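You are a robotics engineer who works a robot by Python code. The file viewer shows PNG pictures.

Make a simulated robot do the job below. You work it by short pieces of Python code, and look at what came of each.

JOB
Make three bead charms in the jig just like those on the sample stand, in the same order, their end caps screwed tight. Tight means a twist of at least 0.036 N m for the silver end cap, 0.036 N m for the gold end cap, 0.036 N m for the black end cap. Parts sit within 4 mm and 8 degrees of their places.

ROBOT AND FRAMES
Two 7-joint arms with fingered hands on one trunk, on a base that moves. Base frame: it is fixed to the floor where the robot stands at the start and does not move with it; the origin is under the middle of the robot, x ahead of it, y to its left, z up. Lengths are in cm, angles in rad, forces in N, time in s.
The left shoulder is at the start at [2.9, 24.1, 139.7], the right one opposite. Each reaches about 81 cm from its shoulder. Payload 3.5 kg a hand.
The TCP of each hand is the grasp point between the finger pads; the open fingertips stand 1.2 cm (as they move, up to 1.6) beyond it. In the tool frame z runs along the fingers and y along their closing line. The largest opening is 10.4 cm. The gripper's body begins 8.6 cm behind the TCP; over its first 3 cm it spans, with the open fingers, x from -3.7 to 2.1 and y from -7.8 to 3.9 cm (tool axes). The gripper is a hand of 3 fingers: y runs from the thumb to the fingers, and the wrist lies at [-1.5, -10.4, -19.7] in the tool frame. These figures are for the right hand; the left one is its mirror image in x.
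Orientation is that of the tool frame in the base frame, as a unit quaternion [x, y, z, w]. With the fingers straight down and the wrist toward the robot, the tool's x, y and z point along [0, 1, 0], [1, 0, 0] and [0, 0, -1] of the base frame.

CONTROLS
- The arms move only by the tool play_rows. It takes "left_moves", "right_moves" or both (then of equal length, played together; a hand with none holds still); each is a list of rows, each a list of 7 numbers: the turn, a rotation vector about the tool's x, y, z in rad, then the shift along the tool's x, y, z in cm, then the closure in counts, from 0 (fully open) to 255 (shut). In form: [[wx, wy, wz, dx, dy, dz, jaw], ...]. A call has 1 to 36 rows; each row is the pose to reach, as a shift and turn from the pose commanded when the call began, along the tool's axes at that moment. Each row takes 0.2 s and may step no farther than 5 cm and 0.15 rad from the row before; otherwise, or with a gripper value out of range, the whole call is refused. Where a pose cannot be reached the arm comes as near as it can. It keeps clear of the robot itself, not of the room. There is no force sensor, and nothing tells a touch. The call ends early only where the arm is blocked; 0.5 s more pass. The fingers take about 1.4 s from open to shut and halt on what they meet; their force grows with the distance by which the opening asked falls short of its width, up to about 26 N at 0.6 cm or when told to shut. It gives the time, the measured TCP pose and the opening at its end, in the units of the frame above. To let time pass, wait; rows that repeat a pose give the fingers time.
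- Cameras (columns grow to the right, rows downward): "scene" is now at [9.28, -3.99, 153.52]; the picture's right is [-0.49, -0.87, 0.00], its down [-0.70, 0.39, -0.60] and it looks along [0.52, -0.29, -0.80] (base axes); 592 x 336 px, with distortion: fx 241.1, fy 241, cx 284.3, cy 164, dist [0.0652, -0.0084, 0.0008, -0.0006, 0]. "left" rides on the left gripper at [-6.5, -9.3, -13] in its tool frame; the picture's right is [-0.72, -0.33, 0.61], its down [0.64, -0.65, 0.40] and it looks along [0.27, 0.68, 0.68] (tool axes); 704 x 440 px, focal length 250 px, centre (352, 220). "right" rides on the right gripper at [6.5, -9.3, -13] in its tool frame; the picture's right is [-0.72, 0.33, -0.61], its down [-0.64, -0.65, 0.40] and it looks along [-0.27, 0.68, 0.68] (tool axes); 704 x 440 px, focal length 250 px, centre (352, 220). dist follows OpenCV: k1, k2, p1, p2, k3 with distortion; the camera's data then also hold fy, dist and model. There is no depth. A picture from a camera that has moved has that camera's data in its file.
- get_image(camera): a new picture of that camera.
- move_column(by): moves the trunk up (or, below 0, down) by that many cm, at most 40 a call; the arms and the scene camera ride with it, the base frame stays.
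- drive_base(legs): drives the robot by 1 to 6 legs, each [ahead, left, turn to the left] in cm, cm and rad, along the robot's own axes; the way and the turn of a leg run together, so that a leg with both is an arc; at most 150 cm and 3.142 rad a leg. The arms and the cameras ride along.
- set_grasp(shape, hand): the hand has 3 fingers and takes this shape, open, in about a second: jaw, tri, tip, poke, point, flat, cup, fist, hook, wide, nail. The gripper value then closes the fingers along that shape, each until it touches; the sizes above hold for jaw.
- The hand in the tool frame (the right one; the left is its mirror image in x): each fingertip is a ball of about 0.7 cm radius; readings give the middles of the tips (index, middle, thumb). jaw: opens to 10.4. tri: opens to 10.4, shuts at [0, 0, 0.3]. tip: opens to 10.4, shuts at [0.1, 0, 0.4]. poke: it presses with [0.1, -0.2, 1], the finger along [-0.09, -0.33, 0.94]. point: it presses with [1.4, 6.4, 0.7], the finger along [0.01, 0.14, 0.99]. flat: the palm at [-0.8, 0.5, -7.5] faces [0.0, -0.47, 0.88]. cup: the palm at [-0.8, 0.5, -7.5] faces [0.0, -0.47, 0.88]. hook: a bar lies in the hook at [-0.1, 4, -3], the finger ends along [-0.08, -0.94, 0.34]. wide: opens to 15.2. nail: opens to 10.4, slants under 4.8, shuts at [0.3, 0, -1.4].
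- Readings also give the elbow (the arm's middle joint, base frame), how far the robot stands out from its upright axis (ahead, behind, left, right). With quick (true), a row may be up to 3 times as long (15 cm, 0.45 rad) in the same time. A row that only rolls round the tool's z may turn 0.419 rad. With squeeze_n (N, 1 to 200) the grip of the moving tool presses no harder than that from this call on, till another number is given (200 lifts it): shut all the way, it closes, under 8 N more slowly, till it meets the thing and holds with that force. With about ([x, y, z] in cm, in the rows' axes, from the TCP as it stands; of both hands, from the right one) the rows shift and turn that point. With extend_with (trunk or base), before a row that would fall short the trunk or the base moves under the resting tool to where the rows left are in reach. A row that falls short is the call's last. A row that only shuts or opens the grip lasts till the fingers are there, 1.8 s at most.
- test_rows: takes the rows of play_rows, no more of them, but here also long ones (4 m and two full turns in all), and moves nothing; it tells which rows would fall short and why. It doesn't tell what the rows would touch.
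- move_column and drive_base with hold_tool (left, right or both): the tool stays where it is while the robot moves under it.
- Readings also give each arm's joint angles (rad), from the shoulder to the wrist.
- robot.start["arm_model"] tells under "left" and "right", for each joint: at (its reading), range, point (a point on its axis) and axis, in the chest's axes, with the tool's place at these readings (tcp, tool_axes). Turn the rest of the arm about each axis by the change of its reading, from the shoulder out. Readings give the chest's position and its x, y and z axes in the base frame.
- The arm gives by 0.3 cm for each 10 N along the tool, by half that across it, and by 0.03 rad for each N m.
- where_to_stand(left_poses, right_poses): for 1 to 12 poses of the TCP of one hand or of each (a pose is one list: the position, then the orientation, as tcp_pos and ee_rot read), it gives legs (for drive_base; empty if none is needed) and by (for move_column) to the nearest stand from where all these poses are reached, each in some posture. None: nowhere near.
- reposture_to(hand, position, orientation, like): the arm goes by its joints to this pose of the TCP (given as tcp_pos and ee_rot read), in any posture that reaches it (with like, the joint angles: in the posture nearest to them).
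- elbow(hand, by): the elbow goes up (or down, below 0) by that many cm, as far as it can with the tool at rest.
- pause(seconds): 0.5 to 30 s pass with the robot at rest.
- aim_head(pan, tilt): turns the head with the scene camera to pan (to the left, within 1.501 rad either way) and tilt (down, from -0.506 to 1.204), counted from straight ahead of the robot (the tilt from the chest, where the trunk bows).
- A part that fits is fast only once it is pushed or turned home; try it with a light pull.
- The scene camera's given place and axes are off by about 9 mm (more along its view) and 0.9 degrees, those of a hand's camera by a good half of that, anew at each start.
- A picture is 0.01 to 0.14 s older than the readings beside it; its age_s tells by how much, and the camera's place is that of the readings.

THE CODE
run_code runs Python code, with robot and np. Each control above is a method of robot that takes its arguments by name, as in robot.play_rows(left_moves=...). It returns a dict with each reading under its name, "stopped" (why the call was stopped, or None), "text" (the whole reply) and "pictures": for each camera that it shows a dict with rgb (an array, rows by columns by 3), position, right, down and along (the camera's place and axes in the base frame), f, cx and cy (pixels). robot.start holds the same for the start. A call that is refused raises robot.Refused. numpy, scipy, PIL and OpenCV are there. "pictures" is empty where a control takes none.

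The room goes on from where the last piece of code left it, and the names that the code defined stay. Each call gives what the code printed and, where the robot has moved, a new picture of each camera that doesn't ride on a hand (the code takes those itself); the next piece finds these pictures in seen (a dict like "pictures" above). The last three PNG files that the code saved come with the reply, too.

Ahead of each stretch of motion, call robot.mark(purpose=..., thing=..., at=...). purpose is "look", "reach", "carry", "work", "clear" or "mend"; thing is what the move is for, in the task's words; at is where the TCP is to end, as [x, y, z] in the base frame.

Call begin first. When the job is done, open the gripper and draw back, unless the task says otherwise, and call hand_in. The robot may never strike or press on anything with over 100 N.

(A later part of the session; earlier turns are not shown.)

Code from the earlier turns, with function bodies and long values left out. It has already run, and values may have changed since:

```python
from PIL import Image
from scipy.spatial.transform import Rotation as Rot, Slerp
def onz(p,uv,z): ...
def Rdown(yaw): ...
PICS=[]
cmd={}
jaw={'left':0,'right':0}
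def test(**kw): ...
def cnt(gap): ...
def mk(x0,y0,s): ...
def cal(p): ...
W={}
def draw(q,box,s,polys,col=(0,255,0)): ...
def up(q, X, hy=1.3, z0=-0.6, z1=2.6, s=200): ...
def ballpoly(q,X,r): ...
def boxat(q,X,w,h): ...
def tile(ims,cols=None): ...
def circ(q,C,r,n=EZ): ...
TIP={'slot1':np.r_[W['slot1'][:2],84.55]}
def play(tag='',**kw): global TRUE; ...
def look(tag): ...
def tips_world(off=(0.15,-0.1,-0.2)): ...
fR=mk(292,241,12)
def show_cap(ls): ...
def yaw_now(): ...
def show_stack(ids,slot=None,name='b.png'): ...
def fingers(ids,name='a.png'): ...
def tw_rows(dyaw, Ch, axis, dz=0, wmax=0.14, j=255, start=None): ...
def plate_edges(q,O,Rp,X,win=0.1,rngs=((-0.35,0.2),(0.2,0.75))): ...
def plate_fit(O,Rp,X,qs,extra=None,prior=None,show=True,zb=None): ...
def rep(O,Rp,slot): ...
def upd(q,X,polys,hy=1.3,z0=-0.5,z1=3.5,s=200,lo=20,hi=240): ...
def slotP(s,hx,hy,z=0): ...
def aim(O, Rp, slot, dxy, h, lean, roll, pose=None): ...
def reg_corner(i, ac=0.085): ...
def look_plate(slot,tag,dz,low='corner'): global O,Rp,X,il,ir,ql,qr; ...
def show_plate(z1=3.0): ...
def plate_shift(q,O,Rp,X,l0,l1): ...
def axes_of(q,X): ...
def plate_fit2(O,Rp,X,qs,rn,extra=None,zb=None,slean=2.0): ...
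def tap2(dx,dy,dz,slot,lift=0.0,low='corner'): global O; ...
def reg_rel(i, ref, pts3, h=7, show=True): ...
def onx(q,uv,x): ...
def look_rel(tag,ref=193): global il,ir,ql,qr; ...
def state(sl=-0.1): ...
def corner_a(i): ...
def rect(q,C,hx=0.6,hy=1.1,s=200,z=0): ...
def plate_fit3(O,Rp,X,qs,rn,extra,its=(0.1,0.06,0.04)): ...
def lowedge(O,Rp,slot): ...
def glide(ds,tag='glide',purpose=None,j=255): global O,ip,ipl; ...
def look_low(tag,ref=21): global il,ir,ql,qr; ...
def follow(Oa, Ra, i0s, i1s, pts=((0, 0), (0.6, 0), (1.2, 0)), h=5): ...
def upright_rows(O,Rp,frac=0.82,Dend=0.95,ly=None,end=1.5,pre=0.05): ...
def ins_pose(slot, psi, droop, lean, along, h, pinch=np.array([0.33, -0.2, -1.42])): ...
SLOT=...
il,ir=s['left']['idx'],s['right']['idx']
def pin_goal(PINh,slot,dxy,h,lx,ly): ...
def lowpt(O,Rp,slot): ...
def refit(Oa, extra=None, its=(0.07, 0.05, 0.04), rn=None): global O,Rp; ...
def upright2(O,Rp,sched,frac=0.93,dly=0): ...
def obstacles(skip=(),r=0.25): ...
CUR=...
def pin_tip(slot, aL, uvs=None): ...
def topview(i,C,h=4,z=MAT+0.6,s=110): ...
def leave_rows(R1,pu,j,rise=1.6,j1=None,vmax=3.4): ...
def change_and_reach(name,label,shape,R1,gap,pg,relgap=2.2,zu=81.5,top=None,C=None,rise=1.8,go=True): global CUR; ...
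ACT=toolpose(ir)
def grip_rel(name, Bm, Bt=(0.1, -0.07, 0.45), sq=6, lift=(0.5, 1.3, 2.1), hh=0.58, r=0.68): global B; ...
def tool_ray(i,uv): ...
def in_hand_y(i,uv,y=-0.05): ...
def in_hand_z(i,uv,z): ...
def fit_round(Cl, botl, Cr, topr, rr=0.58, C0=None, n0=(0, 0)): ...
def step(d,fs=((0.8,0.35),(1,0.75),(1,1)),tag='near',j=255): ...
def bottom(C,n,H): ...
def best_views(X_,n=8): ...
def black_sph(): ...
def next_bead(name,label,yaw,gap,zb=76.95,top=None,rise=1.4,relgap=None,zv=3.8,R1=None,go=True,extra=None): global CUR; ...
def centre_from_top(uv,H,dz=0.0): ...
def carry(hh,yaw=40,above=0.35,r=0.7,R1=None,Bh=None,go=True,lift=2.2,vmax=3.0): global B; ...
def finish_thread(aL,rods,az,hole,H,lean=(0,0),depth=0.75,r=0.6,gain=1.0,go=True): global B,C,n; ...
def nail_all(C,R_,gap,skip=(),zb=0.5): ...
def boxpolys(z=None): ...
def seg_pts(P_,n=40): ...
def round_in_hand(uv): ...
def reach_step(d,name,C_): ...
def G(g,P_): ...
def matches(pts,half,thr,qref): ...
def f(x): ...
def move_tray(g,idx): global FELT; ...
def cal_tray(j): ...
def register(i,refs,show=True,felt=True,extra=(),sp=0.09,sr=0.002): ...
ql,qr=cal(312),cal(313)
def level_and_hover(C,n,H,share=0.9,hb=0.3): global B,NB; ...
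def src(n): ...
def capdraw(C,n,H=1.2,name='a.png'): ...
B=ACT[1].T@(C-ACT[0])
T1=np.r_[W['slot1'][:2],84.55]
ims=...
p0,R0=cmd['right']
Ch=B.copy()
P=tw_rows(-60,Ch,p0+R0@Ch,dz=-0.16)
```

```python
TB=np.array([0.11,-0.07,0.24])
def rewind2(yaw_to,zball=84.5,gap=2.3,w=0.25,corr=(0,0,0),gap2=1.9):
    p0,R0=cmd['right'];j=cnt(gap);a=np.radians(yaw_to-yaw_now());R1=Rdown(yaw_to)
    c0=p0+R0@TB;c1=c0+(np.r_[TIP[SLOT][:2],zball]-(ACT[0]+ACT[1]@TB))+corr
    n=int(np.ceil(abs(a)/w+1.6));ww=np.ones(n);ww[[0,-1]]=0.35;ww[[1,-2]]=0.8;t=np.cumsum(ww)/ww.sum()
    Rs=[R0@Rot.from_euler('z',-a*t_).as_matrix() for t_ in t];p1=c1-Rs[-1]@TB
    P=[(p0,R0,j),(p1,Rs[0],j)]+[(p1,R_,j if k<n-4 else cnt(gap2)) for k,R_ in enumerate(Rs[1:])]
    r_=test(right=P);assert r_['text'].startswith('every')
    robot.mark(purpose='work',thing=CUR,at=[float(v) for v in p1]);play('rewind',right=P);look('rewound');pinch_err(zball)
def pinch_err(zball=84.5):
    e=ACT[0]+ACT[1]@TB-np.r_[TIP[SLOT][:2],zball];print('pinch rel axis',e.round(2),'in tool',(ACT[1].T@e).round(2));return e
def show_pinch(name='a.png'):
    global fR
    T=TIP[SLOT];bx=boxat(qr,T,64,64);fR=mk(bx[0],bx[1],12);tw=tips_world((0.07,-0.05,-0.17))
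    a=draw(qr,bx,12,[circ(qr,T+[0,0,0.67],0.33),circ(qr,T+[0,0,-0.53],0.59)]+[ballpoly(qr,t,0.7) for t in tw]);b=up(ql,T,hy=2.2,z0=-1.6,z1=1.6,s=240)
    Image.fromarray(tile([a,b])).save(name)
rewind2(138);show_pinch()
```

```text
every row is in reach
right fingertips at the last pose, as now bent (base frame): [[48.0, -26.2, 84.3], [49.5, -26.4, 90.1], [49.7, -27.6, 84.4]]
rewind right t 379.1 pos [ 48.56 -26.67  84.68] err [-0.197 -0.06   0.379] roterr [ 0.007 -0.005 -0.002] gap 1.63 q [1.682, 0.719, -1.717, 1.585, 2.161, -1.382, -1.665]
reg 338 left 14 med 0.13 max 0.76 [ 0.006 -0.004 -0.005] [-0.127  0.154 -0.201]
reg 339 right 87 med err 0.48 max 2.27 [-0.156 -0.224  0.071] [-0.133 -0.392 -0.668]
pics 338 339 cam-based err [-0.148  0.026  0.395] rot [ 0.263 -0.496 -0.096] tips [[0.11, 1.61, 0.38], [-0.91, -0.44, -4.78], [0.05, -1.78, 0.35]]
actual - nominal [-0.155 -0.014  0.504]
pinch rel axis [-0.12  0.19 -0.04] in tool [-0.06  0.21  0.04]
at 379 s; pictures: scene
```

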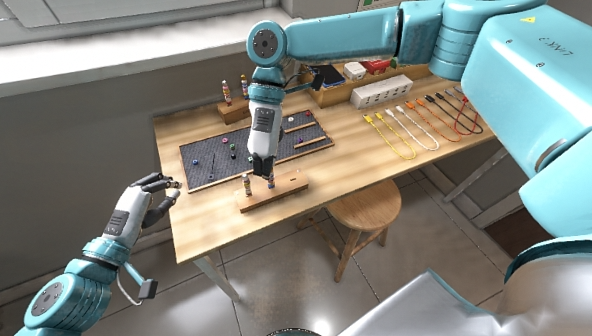

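```python
def show_pinch(name='a.png'):
    global fR
    T=TIP[SLOT];bx=boxat(qr,T,64,64);fR=mk(bx[0],bx[1],12);tw=tips_world((0.07,-0.05,-0.17))
    a=draw(qr,bx,12,[circ(qr,T+[0,0,0.67],0.33),circ(qr,T+[0,0,-0.53],0.59)]+[ballpoly(qr,t,0.7) for t in tw]);b=up(ql,T,hy=2.0,z0=-1.6,z1=1.6,s=240)
    Image.fromarray(np.hstack([a,b[:768]])).save(name)
show_pinch()
```

```text
at 379 s; pictures: a.png
```

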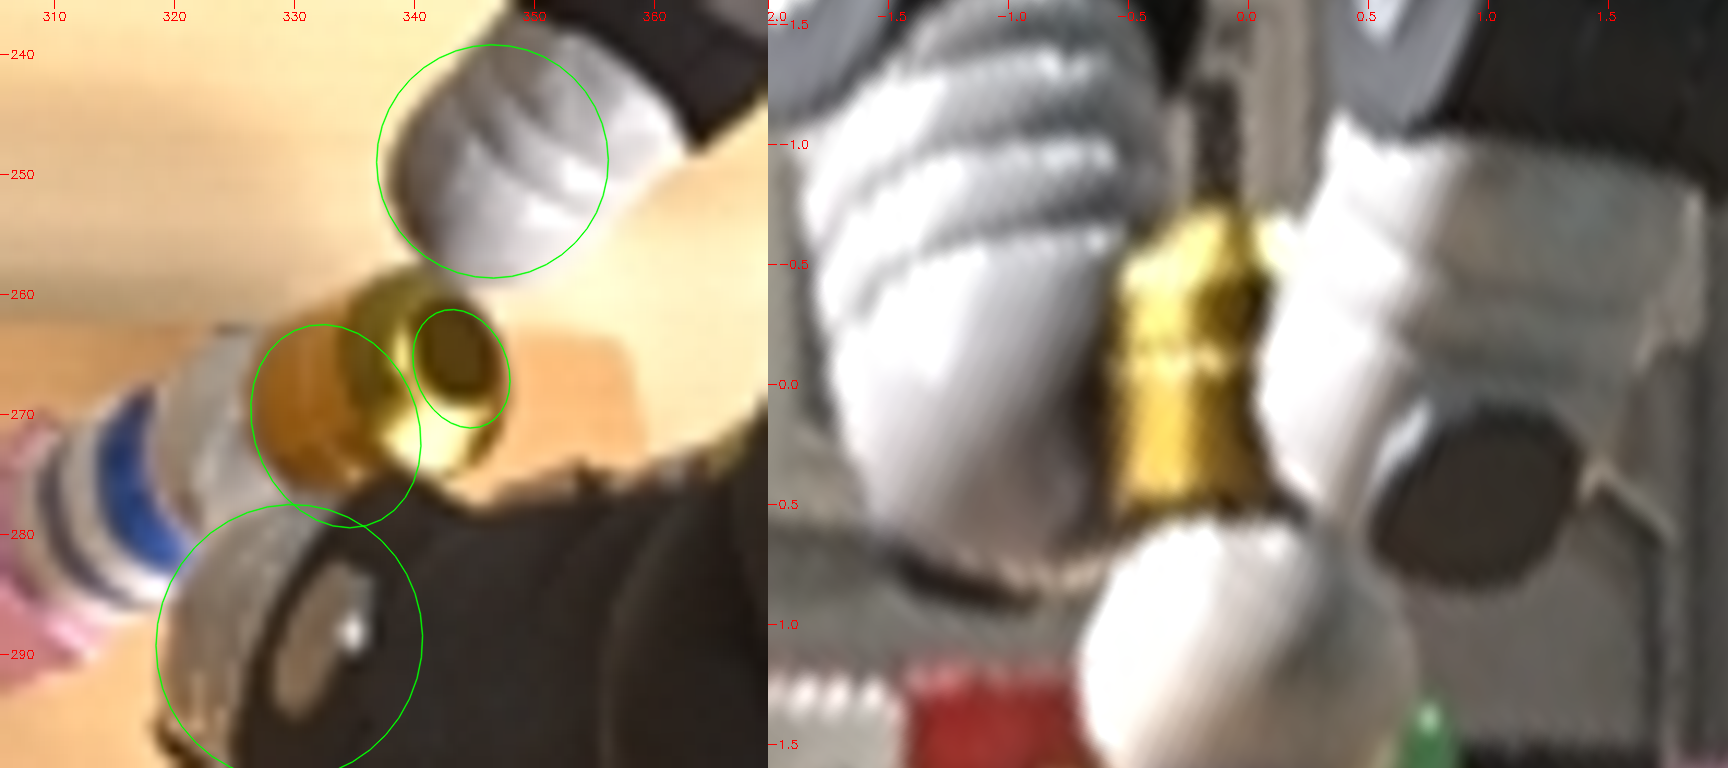

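```python
def cap_in_hand(uv,ztop=85.22):
    X=onz(qr,uv,ztop);h=ACT[1].T@(np.r_[X[:2],ACT[0][2]-TB[2]]-ACT[0]);print('cap rel TIP',(X-TIP[SLOT])[:2].round(2),'in hand',h.round(2),'want',TB);return h
h=cap_in_hand(fR(458,352))
def stroke2(dyaw,h=None,sq=7,gap=0.35,dz=-0.03,gain=1.0,drift=(0,0,0),close=True,wmax=0.14,tag='twist'):
    global JT
    p0,R0=cmd['right'];JT=cnt(gap);P=[];p1=p0
    if close:
        p1=p0+(R0@((h-TB)*[1,1,0])*gain if h is not None else 0)
        P=([(p1,R0,jaw['right'])] if np.linalg.norm(p1-p0)>0.06 else [])+[(p1,R0,JT)]
    Q=tw_rows(dyaw,TB,p1+R0@TB,dz=dz,j=JT,start=(p1,R0),wmax=wmax);P+=[(p+np.array(drift)*(k+1)/len(Q),R_,j) for k,(p,R_,j) in enumerate(Q)]
    r_=test(right=P);assert r_['text'].startswith('every')
    robot.mark(purpose='work',thing=CUR,at=[float(v) for v in P[-1][0]]);play(tag,right=P,squeeze_n=sq);look(tag);pinch_err();show_pinch()
```

```text
cap rel TIP [-0.09 -0.  ] in hand [ 0.23 -0.21  0.24] want [ 0.11 -0.07  0.24]
at 379 s; pictures: none, as the robot has not moved
```

```python
stroke2(-155,h,gain=0.7,drift=(-0.08,0.12,0))
```

```text
every row is in reach
right fingertips at the last pose, as now bent (base frame): [[50.2, -27.4, 84.3], [48.1, -27.7, 89.4], [47.0, -26.5, 84.4]]
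twist right t 384.8 pos [ 48.76 -26.98  84.61] err [ 0.073 -0.143  0.348] roterr [-0.002  0.003  0.   ] gap 0.68 q [1.632, 0.764, -1.756, 2.351, 0.703, -1.672, 1.915]
reg 340 left 15 med 0.14 max 1.55 [-0.005 -0.026 -0.018] [-0.304 -0.102  0.676]
reg 341 right 216 med err 0.15 max 2.88 [-0.084  0.014 -0.079] [ 1.524  1.143 -0.588]
pics 340 341 cam-based err [ 0.019 -0.19   0.41 ] rot [-0.094  0.177  0.006] tips [[0.03, 0.87, 0.36], [-0.92, -0.2, -5.94], [0.14, -1.23, 0.28]]
actual - nominal [-0.012 -0.193  0.51 ]
pinch rel axis [-0.04 -0.   -0.07] in tool [-0.01 -0.03  0.07]
at 385 s; pictures: scene, a.png
```

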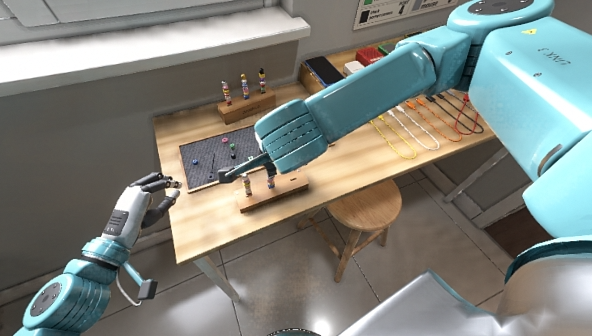

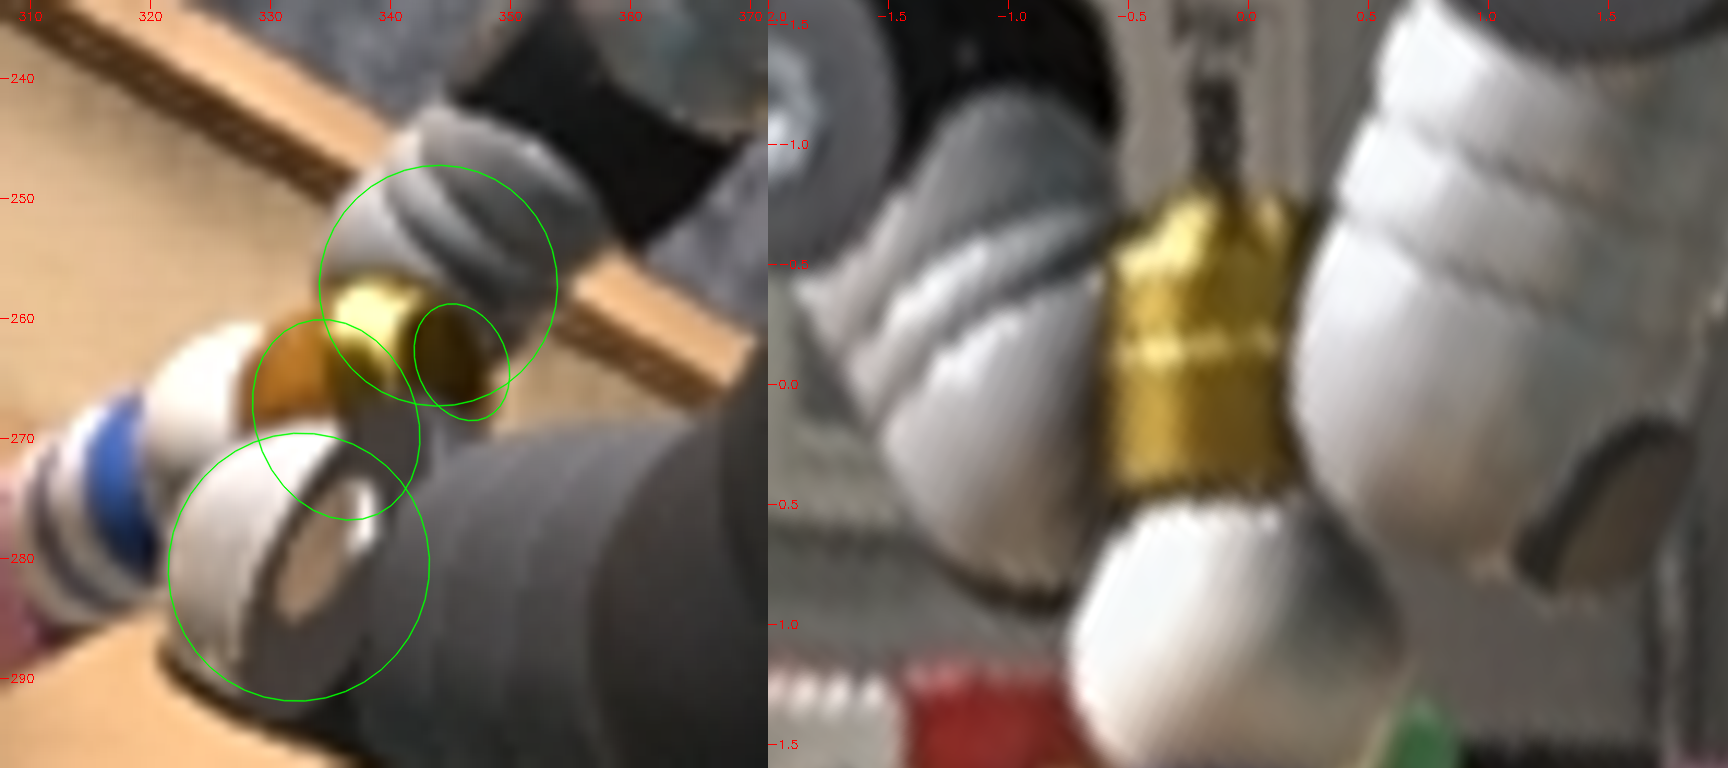

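```python
rewind2(138,corr=(0.10,-0.17,0.03));show_pinch()
```

```text
every row is in reach
right fingertips at the last pose, as now bent (base frame): [[48.1, -26.4, 84.4], [49.6, -26.4, 90.7], [49.6, -27.8, 84.5]]
rewind right t 389.0 pos [ 48.75 -26.89  84.67] err [-0.088 -0.104  0.309] roterr [ 0.001  0.003 -0.002] gap 1.77 q [1.702, 0.709, -1.74, 1.569, 2.183, -1.393, -1.667]
reg 342 left 12 med 0.1 max 0.93 [ 0.009  0.015 -0.003] [-0.124 -0.005 -0.617]
reg 343 right 74 med err 0.61 max 2.49 [-0.166 -0.124  0.031] [-2.547 -0.354  2.999]
pics 342 343 cam-based err [-0.212  0.057  0.422] rot [-0.038  0.142 -0.239] tips [[-0.06, 1.7, 0.4], [-0.88, -0.48, -4.7], [0.07, -1.87, 0.26]]
actual - nominal [-0.215  0.019  0.524]
pinch rel axis [-0.1   0.04  0.04] in tool [ 0.04  0.1  -0.04]
at 389 s; pictures: scene, a.png
```

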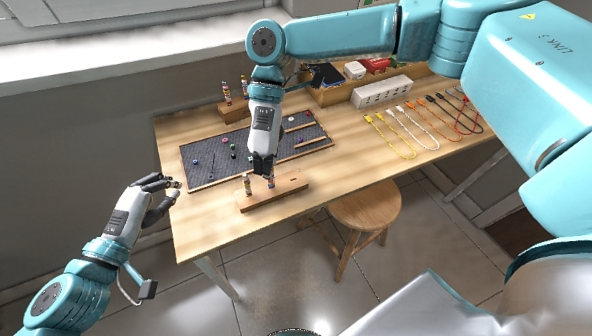

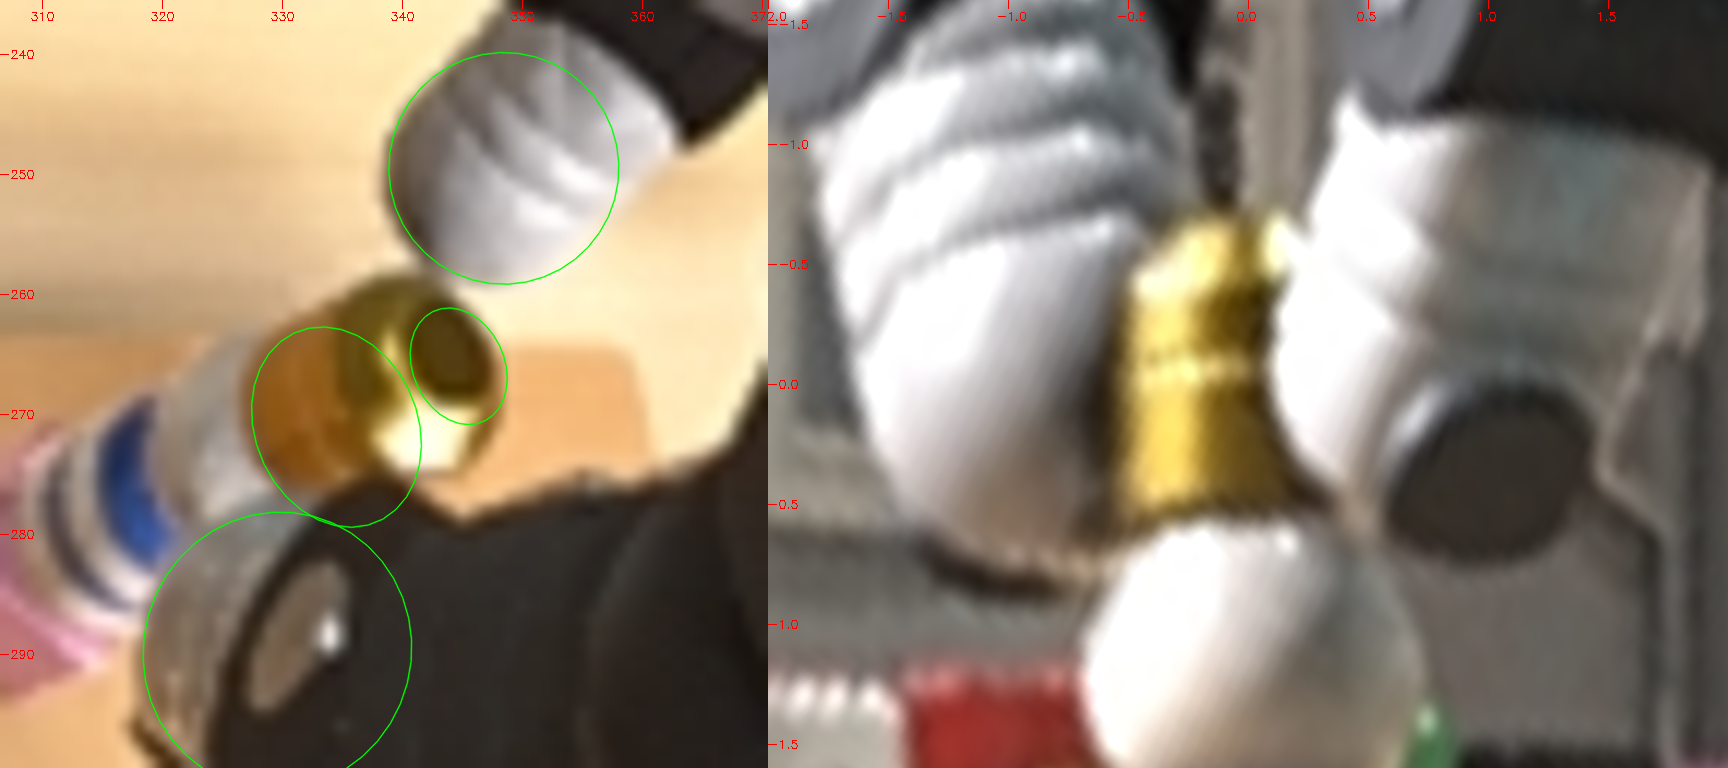

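```python
h=cap_in_hand(fR(451,352))
stroke2(-95,h,gain=0.5,drift=(-0.06,0.10,0),dz=-0.06)
```

```text
cap rel TIP [-0.08 -0.03] in hand [ 0.15 -0.14  0.24] want [ 0.11 -0.07  0.24]
every row is in reach
right fingertips at the last pose, as now bent (base frame): [[50.1, -25.9, 84.3], [49.2, -28.0, 89.4], [47.5, -28.2, 84.4]]
twist right t 392.7 pos [ 48.9  -26.97  84.53] err [ 0.048 -0.123  0.227] roterr [-0.    -0.003  0.002] gap 0.66 q [1.829, 1.072, -1.955, 2.258, 0.979, -0.737, 0.682]
reg 344 left 14 med 0.07 max 0.18 [ 0.001 -0.003 -0.008] [ 0.007  0.081 -0.133]
reg 345 right 60 med err 0.59 max 2.34 [-0.044  0.038  0.062] [ 3.387 -2.322  5.79 ]
pics 344 345 cam-based err [ 0.086 -0.013  0.374] rot [0.199 0.031 0.163] tips [[0.1, 1.07, 0.36], [-0.83, -0.37, -5.47], [0.04, -1.26, 0.29]]
actual - nominal [ 0.043 -0.01   0.478]
pinch rel axis [ 0.1   0.08 -0.06] in tool [-0.02  0.13  0.06]
at 393 s; pictures: scene, a.png
```

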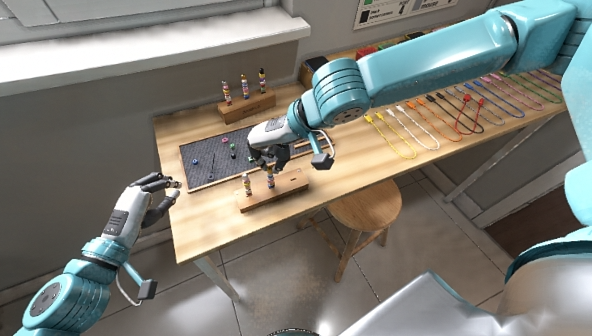

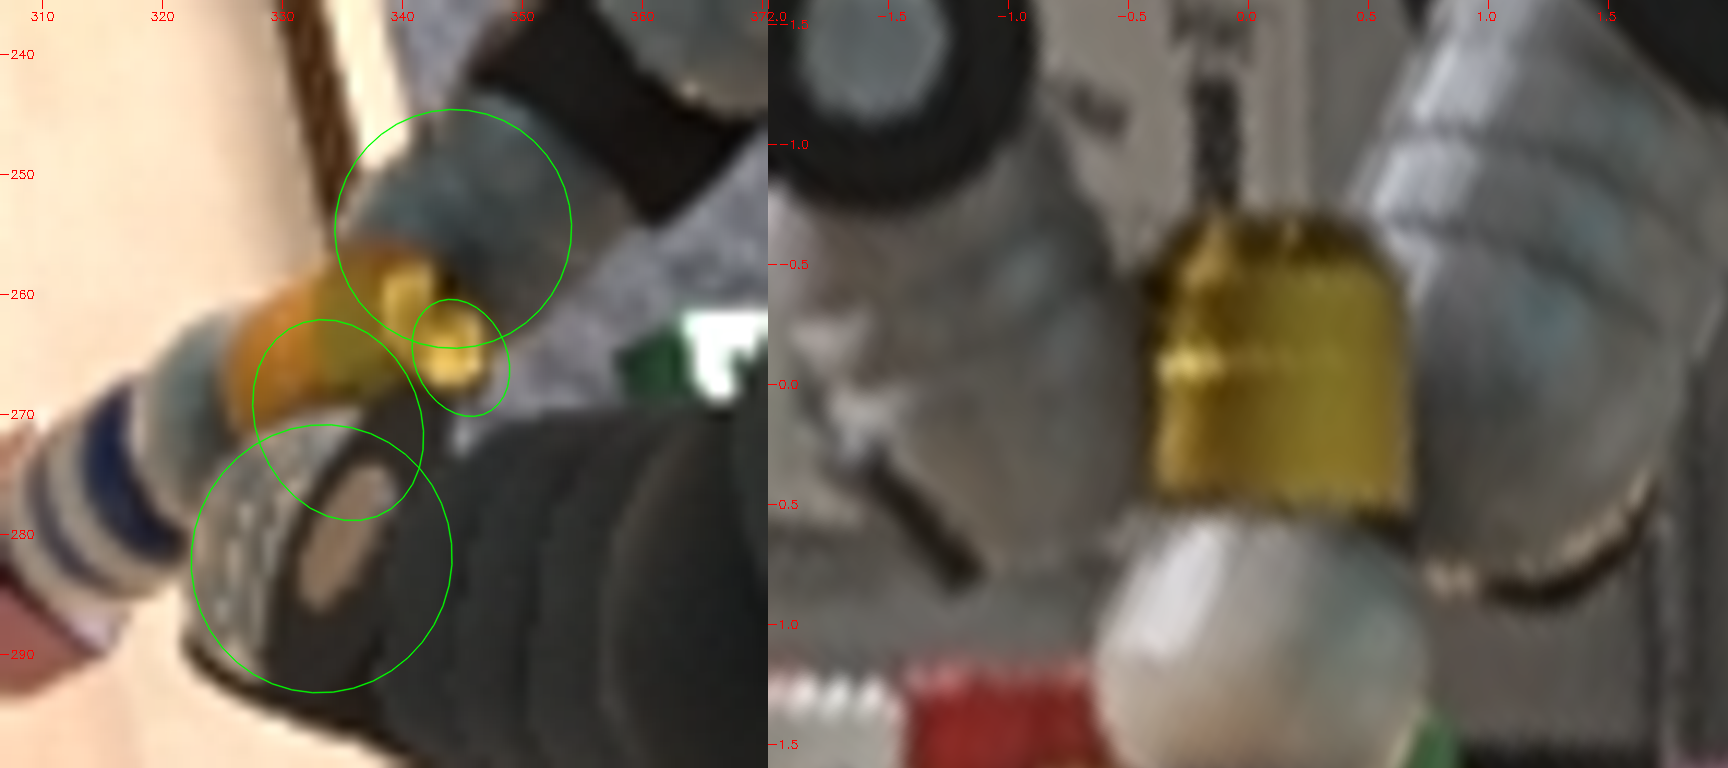

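```python
stroke2(-60,close=False,drift=(0.0,0.03,0),dz=-0.015)
```

```text
every row is in reach
right fingertips at the last pose, as now bent (base frame): [[49.7, -27.3, 84.3], [48.1, -27.8, 90.2], [47.6, -26.7, 84.4]]
twist right t 395.1 pos [ 48.79 -27.04  84.67] err [-0.017 -0.125  0.391] roterr [0.    0.001 0.001] gap 0.51 q [1.639, 0.785, -1.77, 2.368, 0.677, -1.649, 1.932]
reg 346 left 14 med 0.12 max 0.45 [ 0.008 -0.008 -0.006] [-0.094  0.08   0.131]
reg 347 right 219 med err 0.16 max 5.42 [0.029 0.011 0.023] [-1.017  1.271  1.013]
pics 346 347 cam-based err [-0.05  -0.189  0.469] rot [-0.06  -0.079  0.004] tips [[0.1, 1.07, 0.36], [-0.8, -0.41, -5.38], [0.14, -1.1, 0.32]]
actual - nominal [-0.041 -0.191  0.565]
pinch rel axis [ 0.02 -0.07  0.01] in tool [-0.07  0.04 -0.01]
at 395 s; pictures: scene, a.png
```

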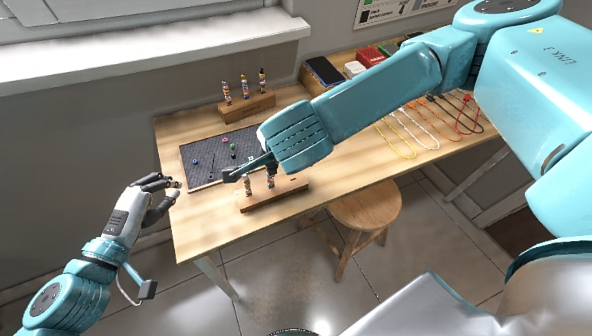

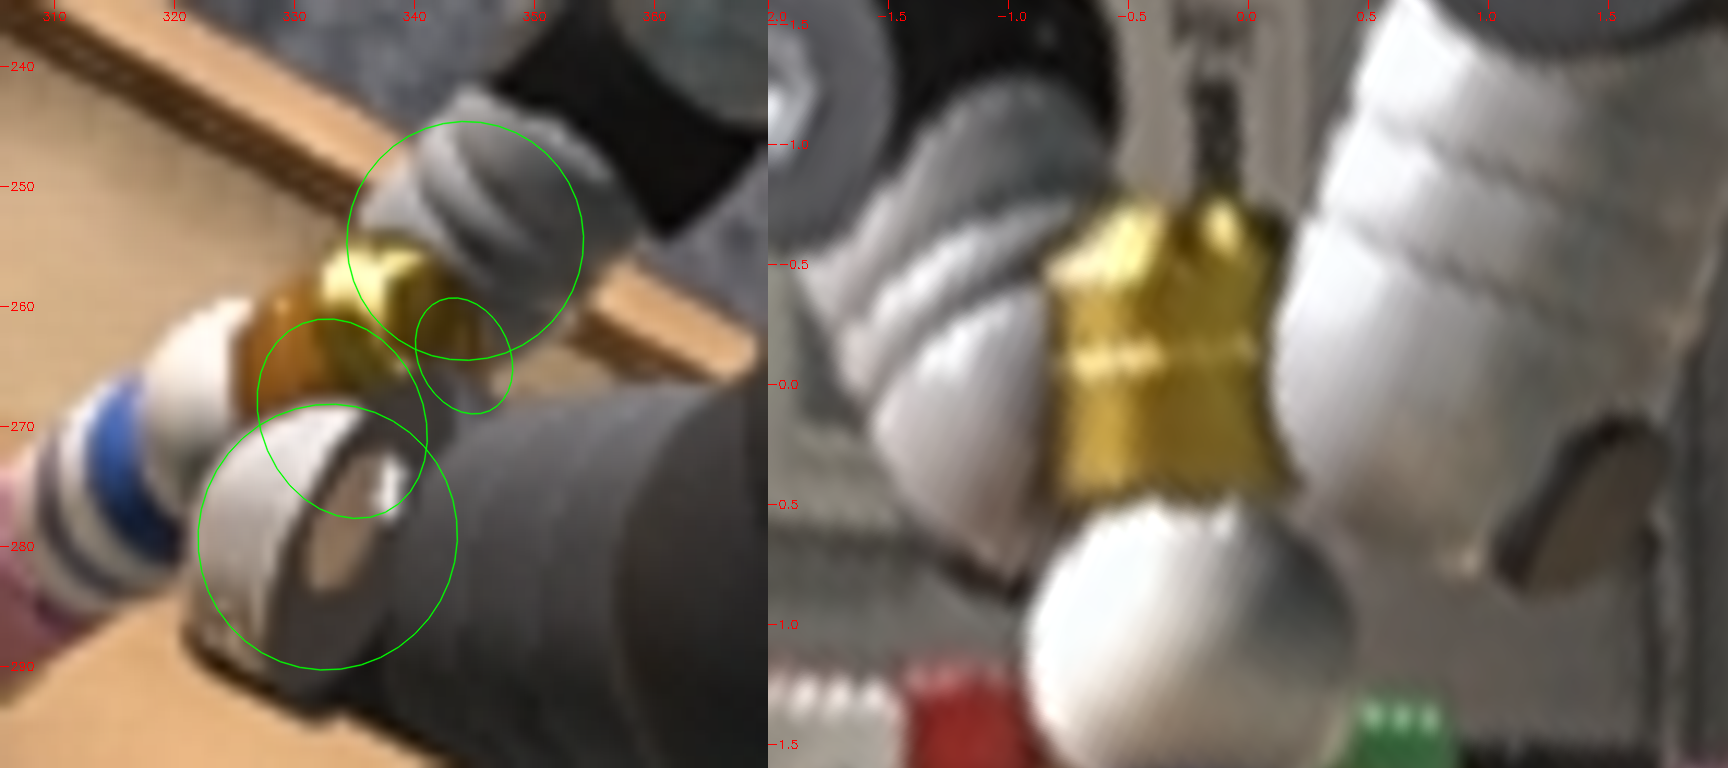

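```python
fingers([341,345,347]);show_stack([342,344,346])
```

```text
at 395 s; pictures: a.png, b.png
```

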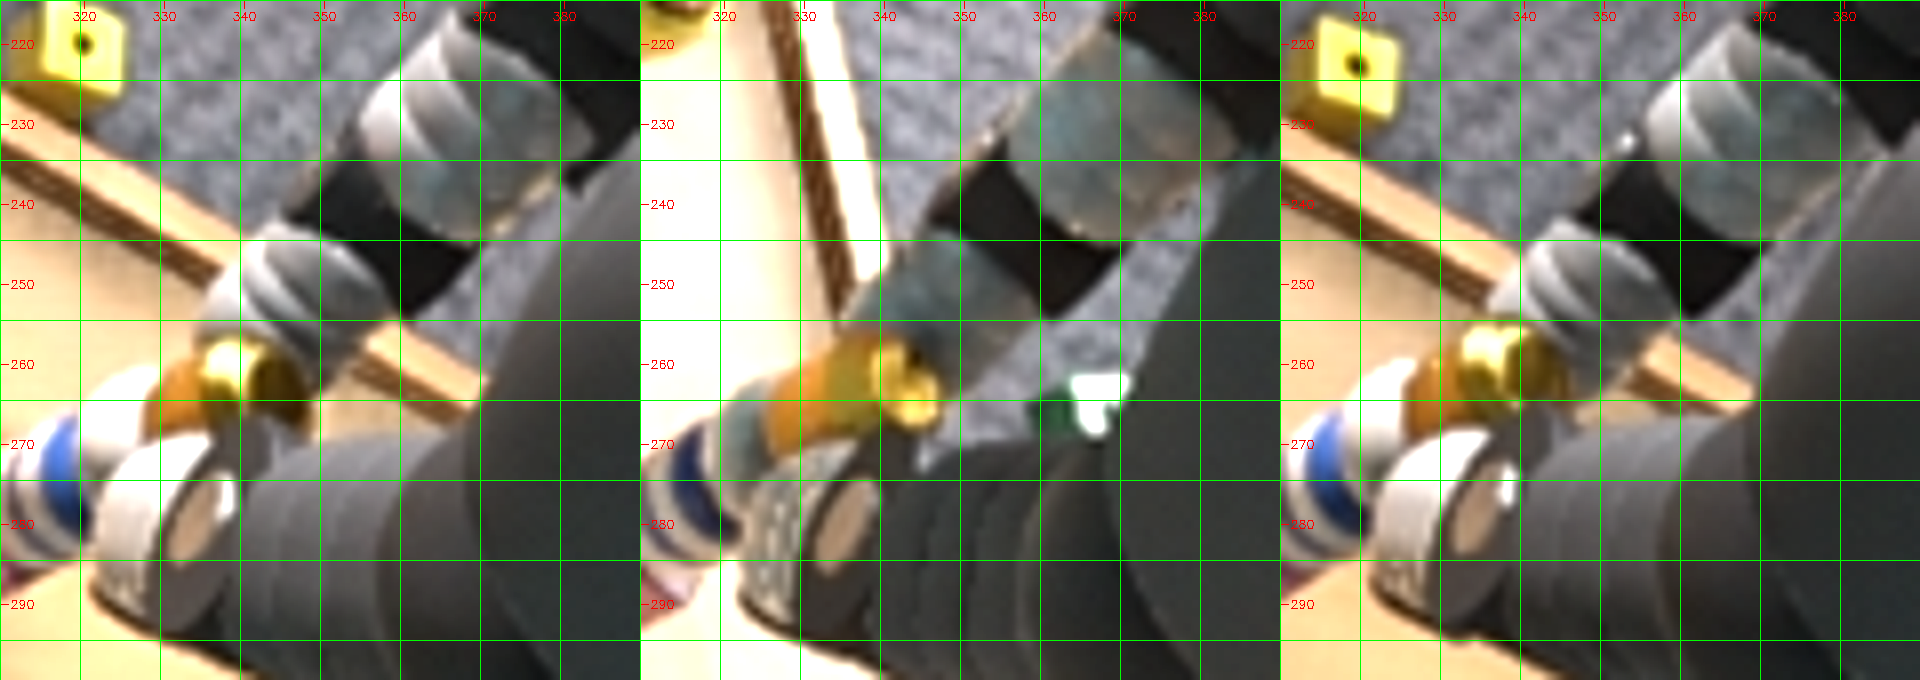

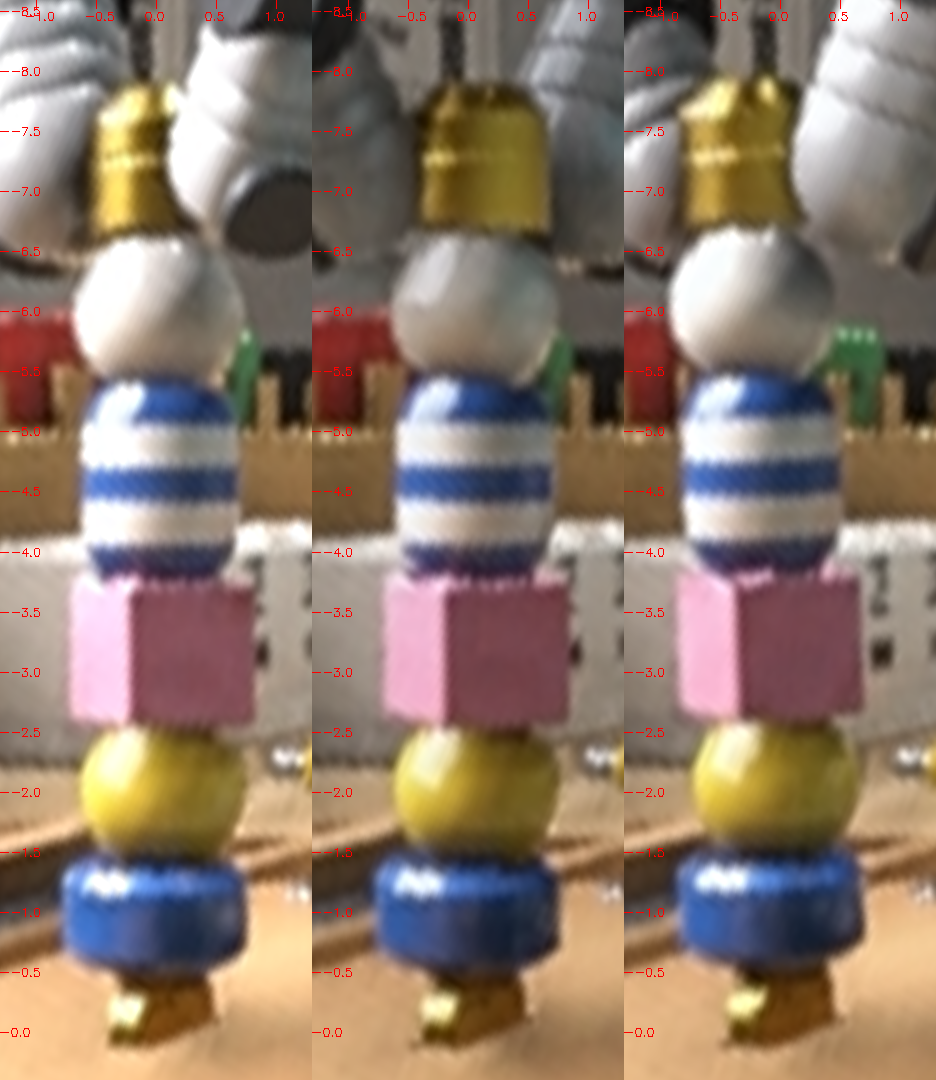

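```python
rewind2(138,corr=(0.10,-0.17,0.0));show_pinch()
```

```text
every row is in reach
right fingertips at the last pose, as now bent (base frame): [[48.0, -26.3, 84.3], [49.6, -26.7, 90.1], [49.6, -27.7, 84.4]]
rewind right t 399.5 pos [ 48.81 -26.9   84.55] err [-0.047 -0.108  0.26 ] roterr [0.006 0.003 0.005] gap 1.96 q [1.747, 0.719, -1.812, 1.587, 2.222, -1.335, -1.717]
reg 348 left 14 med 0.13 max 0.22 [-0.002  0.    -0.011] [-0.268  0.037  0.088]
reg 349 right 87 med err 0.52 max 2.33 [-0.041 -0.129  0.176] [-0.142 -1.751 -1.278]
pics 348 349 cam-based err [-0.155  0.032  0.295] rot [0.16  0.028 0.245] tips [[0.02, 1.75, 0.43], [-0.93, -0.43, -4.71], [-0.04, -1.78, 0.27]]
actual - nominal [-0.163 -0.006  0.408]
pinch rel axis [-0.02  0.01 -0.16] in tool [0.01 0.03 0.16]
at 399 s; pictures: scene, a.png
```

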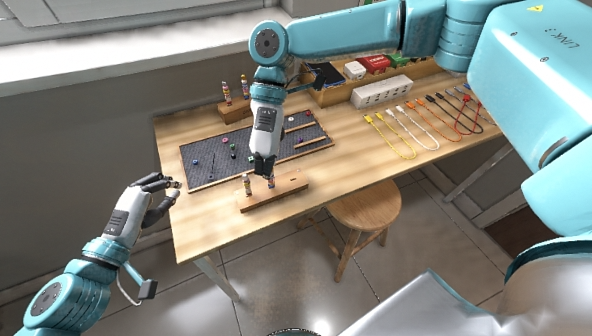

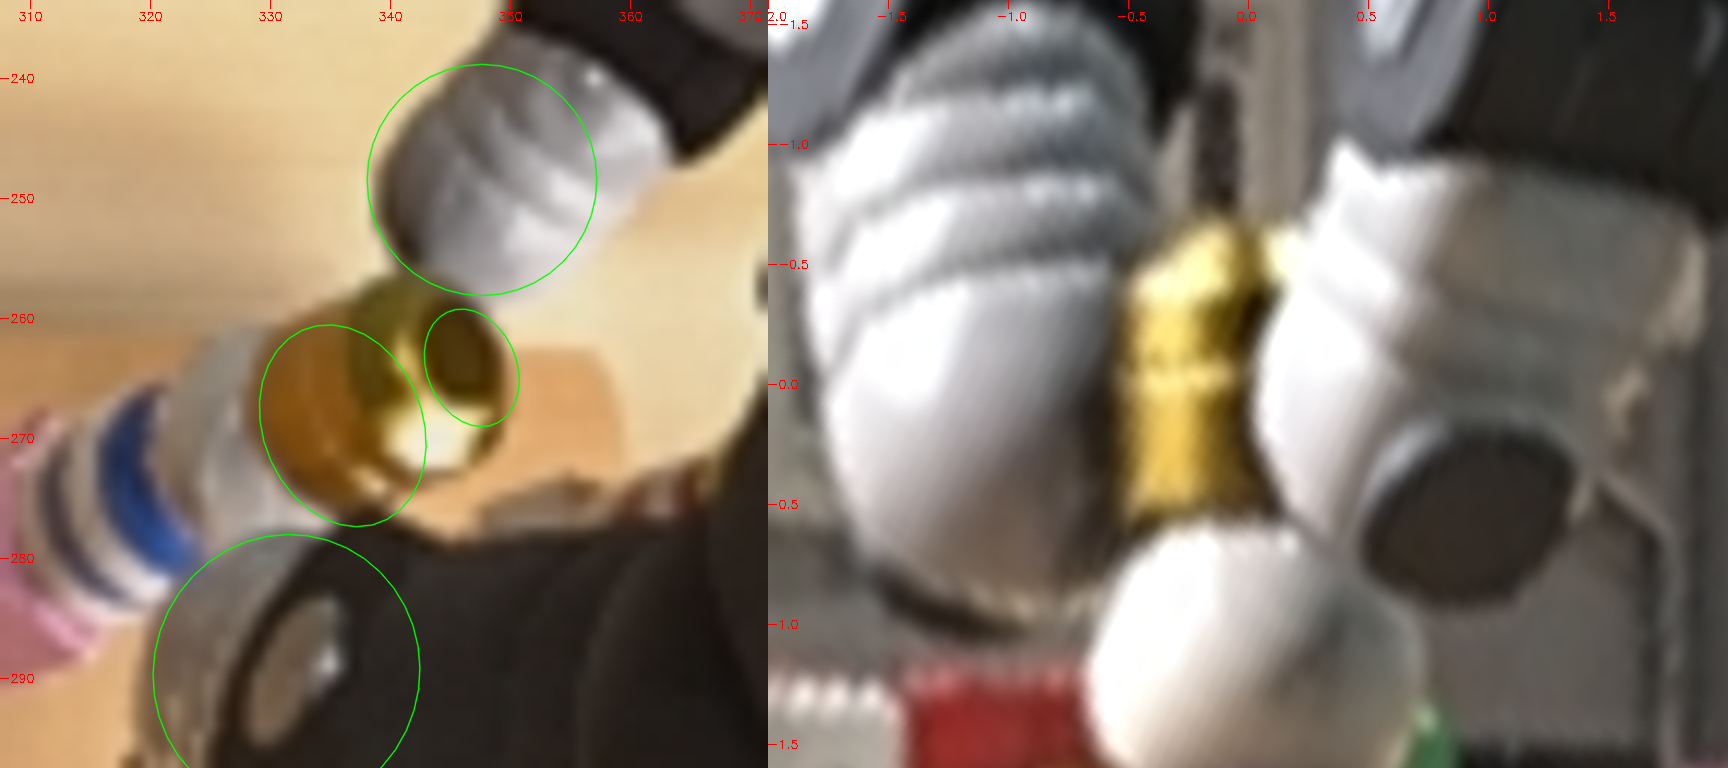

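```python
h=cap_in_hand(fR(465,352),85.19)
stroke2(-60,h,gain=1.0,drift=(-0.07,0.10,0),dz=0.06)
```

```text
cap rel TIP [-0.1  0. ] in hand [ 0.17 -0.02  0.24] want [ 0.11 -0.07  0.24]
every row is in reach
right fingertips at the last pose, as now bent (base frame): [[49.1, -25.3, 84.4], [49.5, -27.5, 89.5], [48.4, -28.7, 84.5]]
twist right t 402.8 pos [ 48.73 -26.86  84.84] err [-0.058 -0.112  0.522] roterr [-0.006  0.    -0.001] gap 0.91 q [1.918, 1.009, -2.04, 2.039, 1.798, -0.63, -0.541]
reg 350 left 15 med 0.15 max 1.26 [ 0.003  0.016 -0.011] [-0.259 -0.002 -0.411]
reg 351 right 52 med err 0.09 max 2.81 [-0.092  0.019  0.044] [ 0.195 -0.986  0.632]
pics 350 351 cam-based err [-0.048 -0.016  0.424] rot [-0.291 -0.184 -0.123] tips [[0.19, 1.1, 0.43], [-0.75, -0.36, -5.84], [-0.01, -1.02, 0.28]]
actual - nominal [-0.081 -0.018  0.505]
pinch rel axis [-0.08  0.09 -0.  ] in tool [ 0.1   0.07 -0.  ]
at 403 s; pictures: scene, a.png
```

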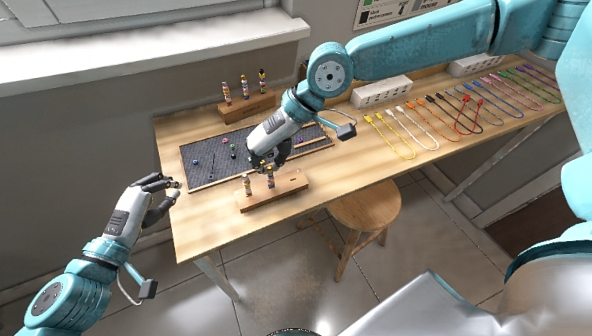

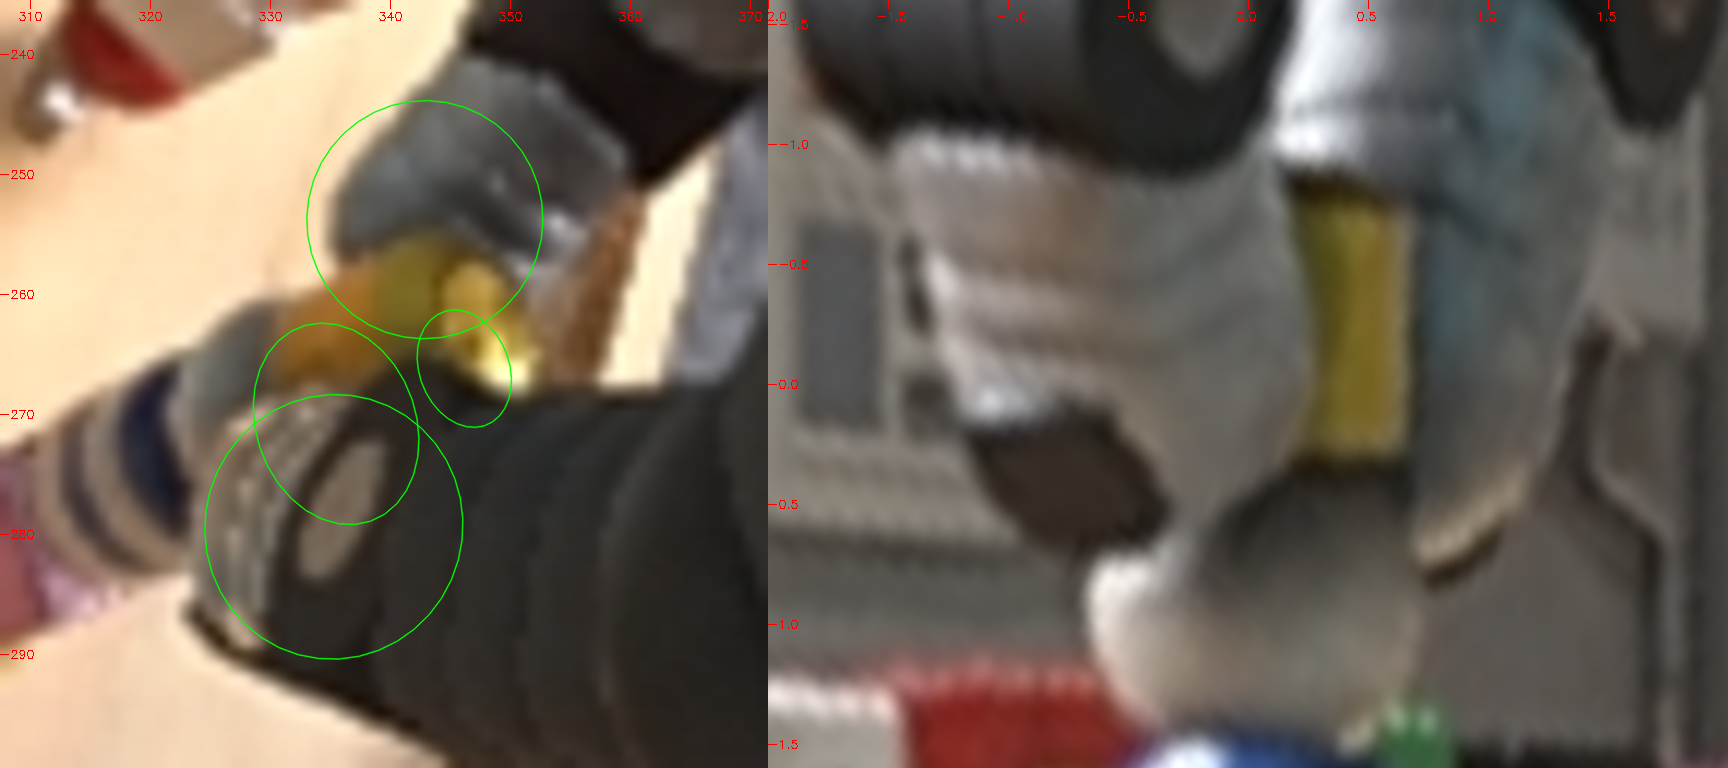

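```python
stroke2(-40,close=False,drift=(0.03,-0.05,0),dz=-0.2,wmax=0.12)
fingers([345,351,ir],'b.png')
```

```text
every row is in reach
right fingertips at the last pose, as now bent (base frame): [[49.6, -26.2, 84.2], [49.0, -27.8, 90.5], [48.0, -27.7, 84.3]]
twist right t 404.5 pos [ 48.85 -27.    84.53] err [ 0.012 -0.113  0.393] roterr [ 0.002 -0.001 -0.006] gap 0.57 q [1.84, 1.044, -1.993, 2.293, 0.836, -0.806, 0.876]
reg 352 left 14 med 0.16 max 1.02 [ 0.009 -0.002 -0.006] [-0.273  0.171 -0.346]
reg 353 right 75 med err 0.33 max 2.86 [ 0.018  0.128 -0.011] [ 1.8   -3.16   1.829]
pics 352 353 cam-based err [-0.004 -0.09   0.391] rot [ 0.2    0.088 -0.203] tips [[0.09, 1.25, 0.39], [-0.75, -0.36, -5.84], [0.09, -1.04, 0.31]]
actual - nominal [-0.02  -0.093  0.492]
pinch rel axis [ 0.01 -0.04 -0.21] in tool [-0.03 -0.02  0.21]
at 404 s; pictures: scene, a.png, b.png
```

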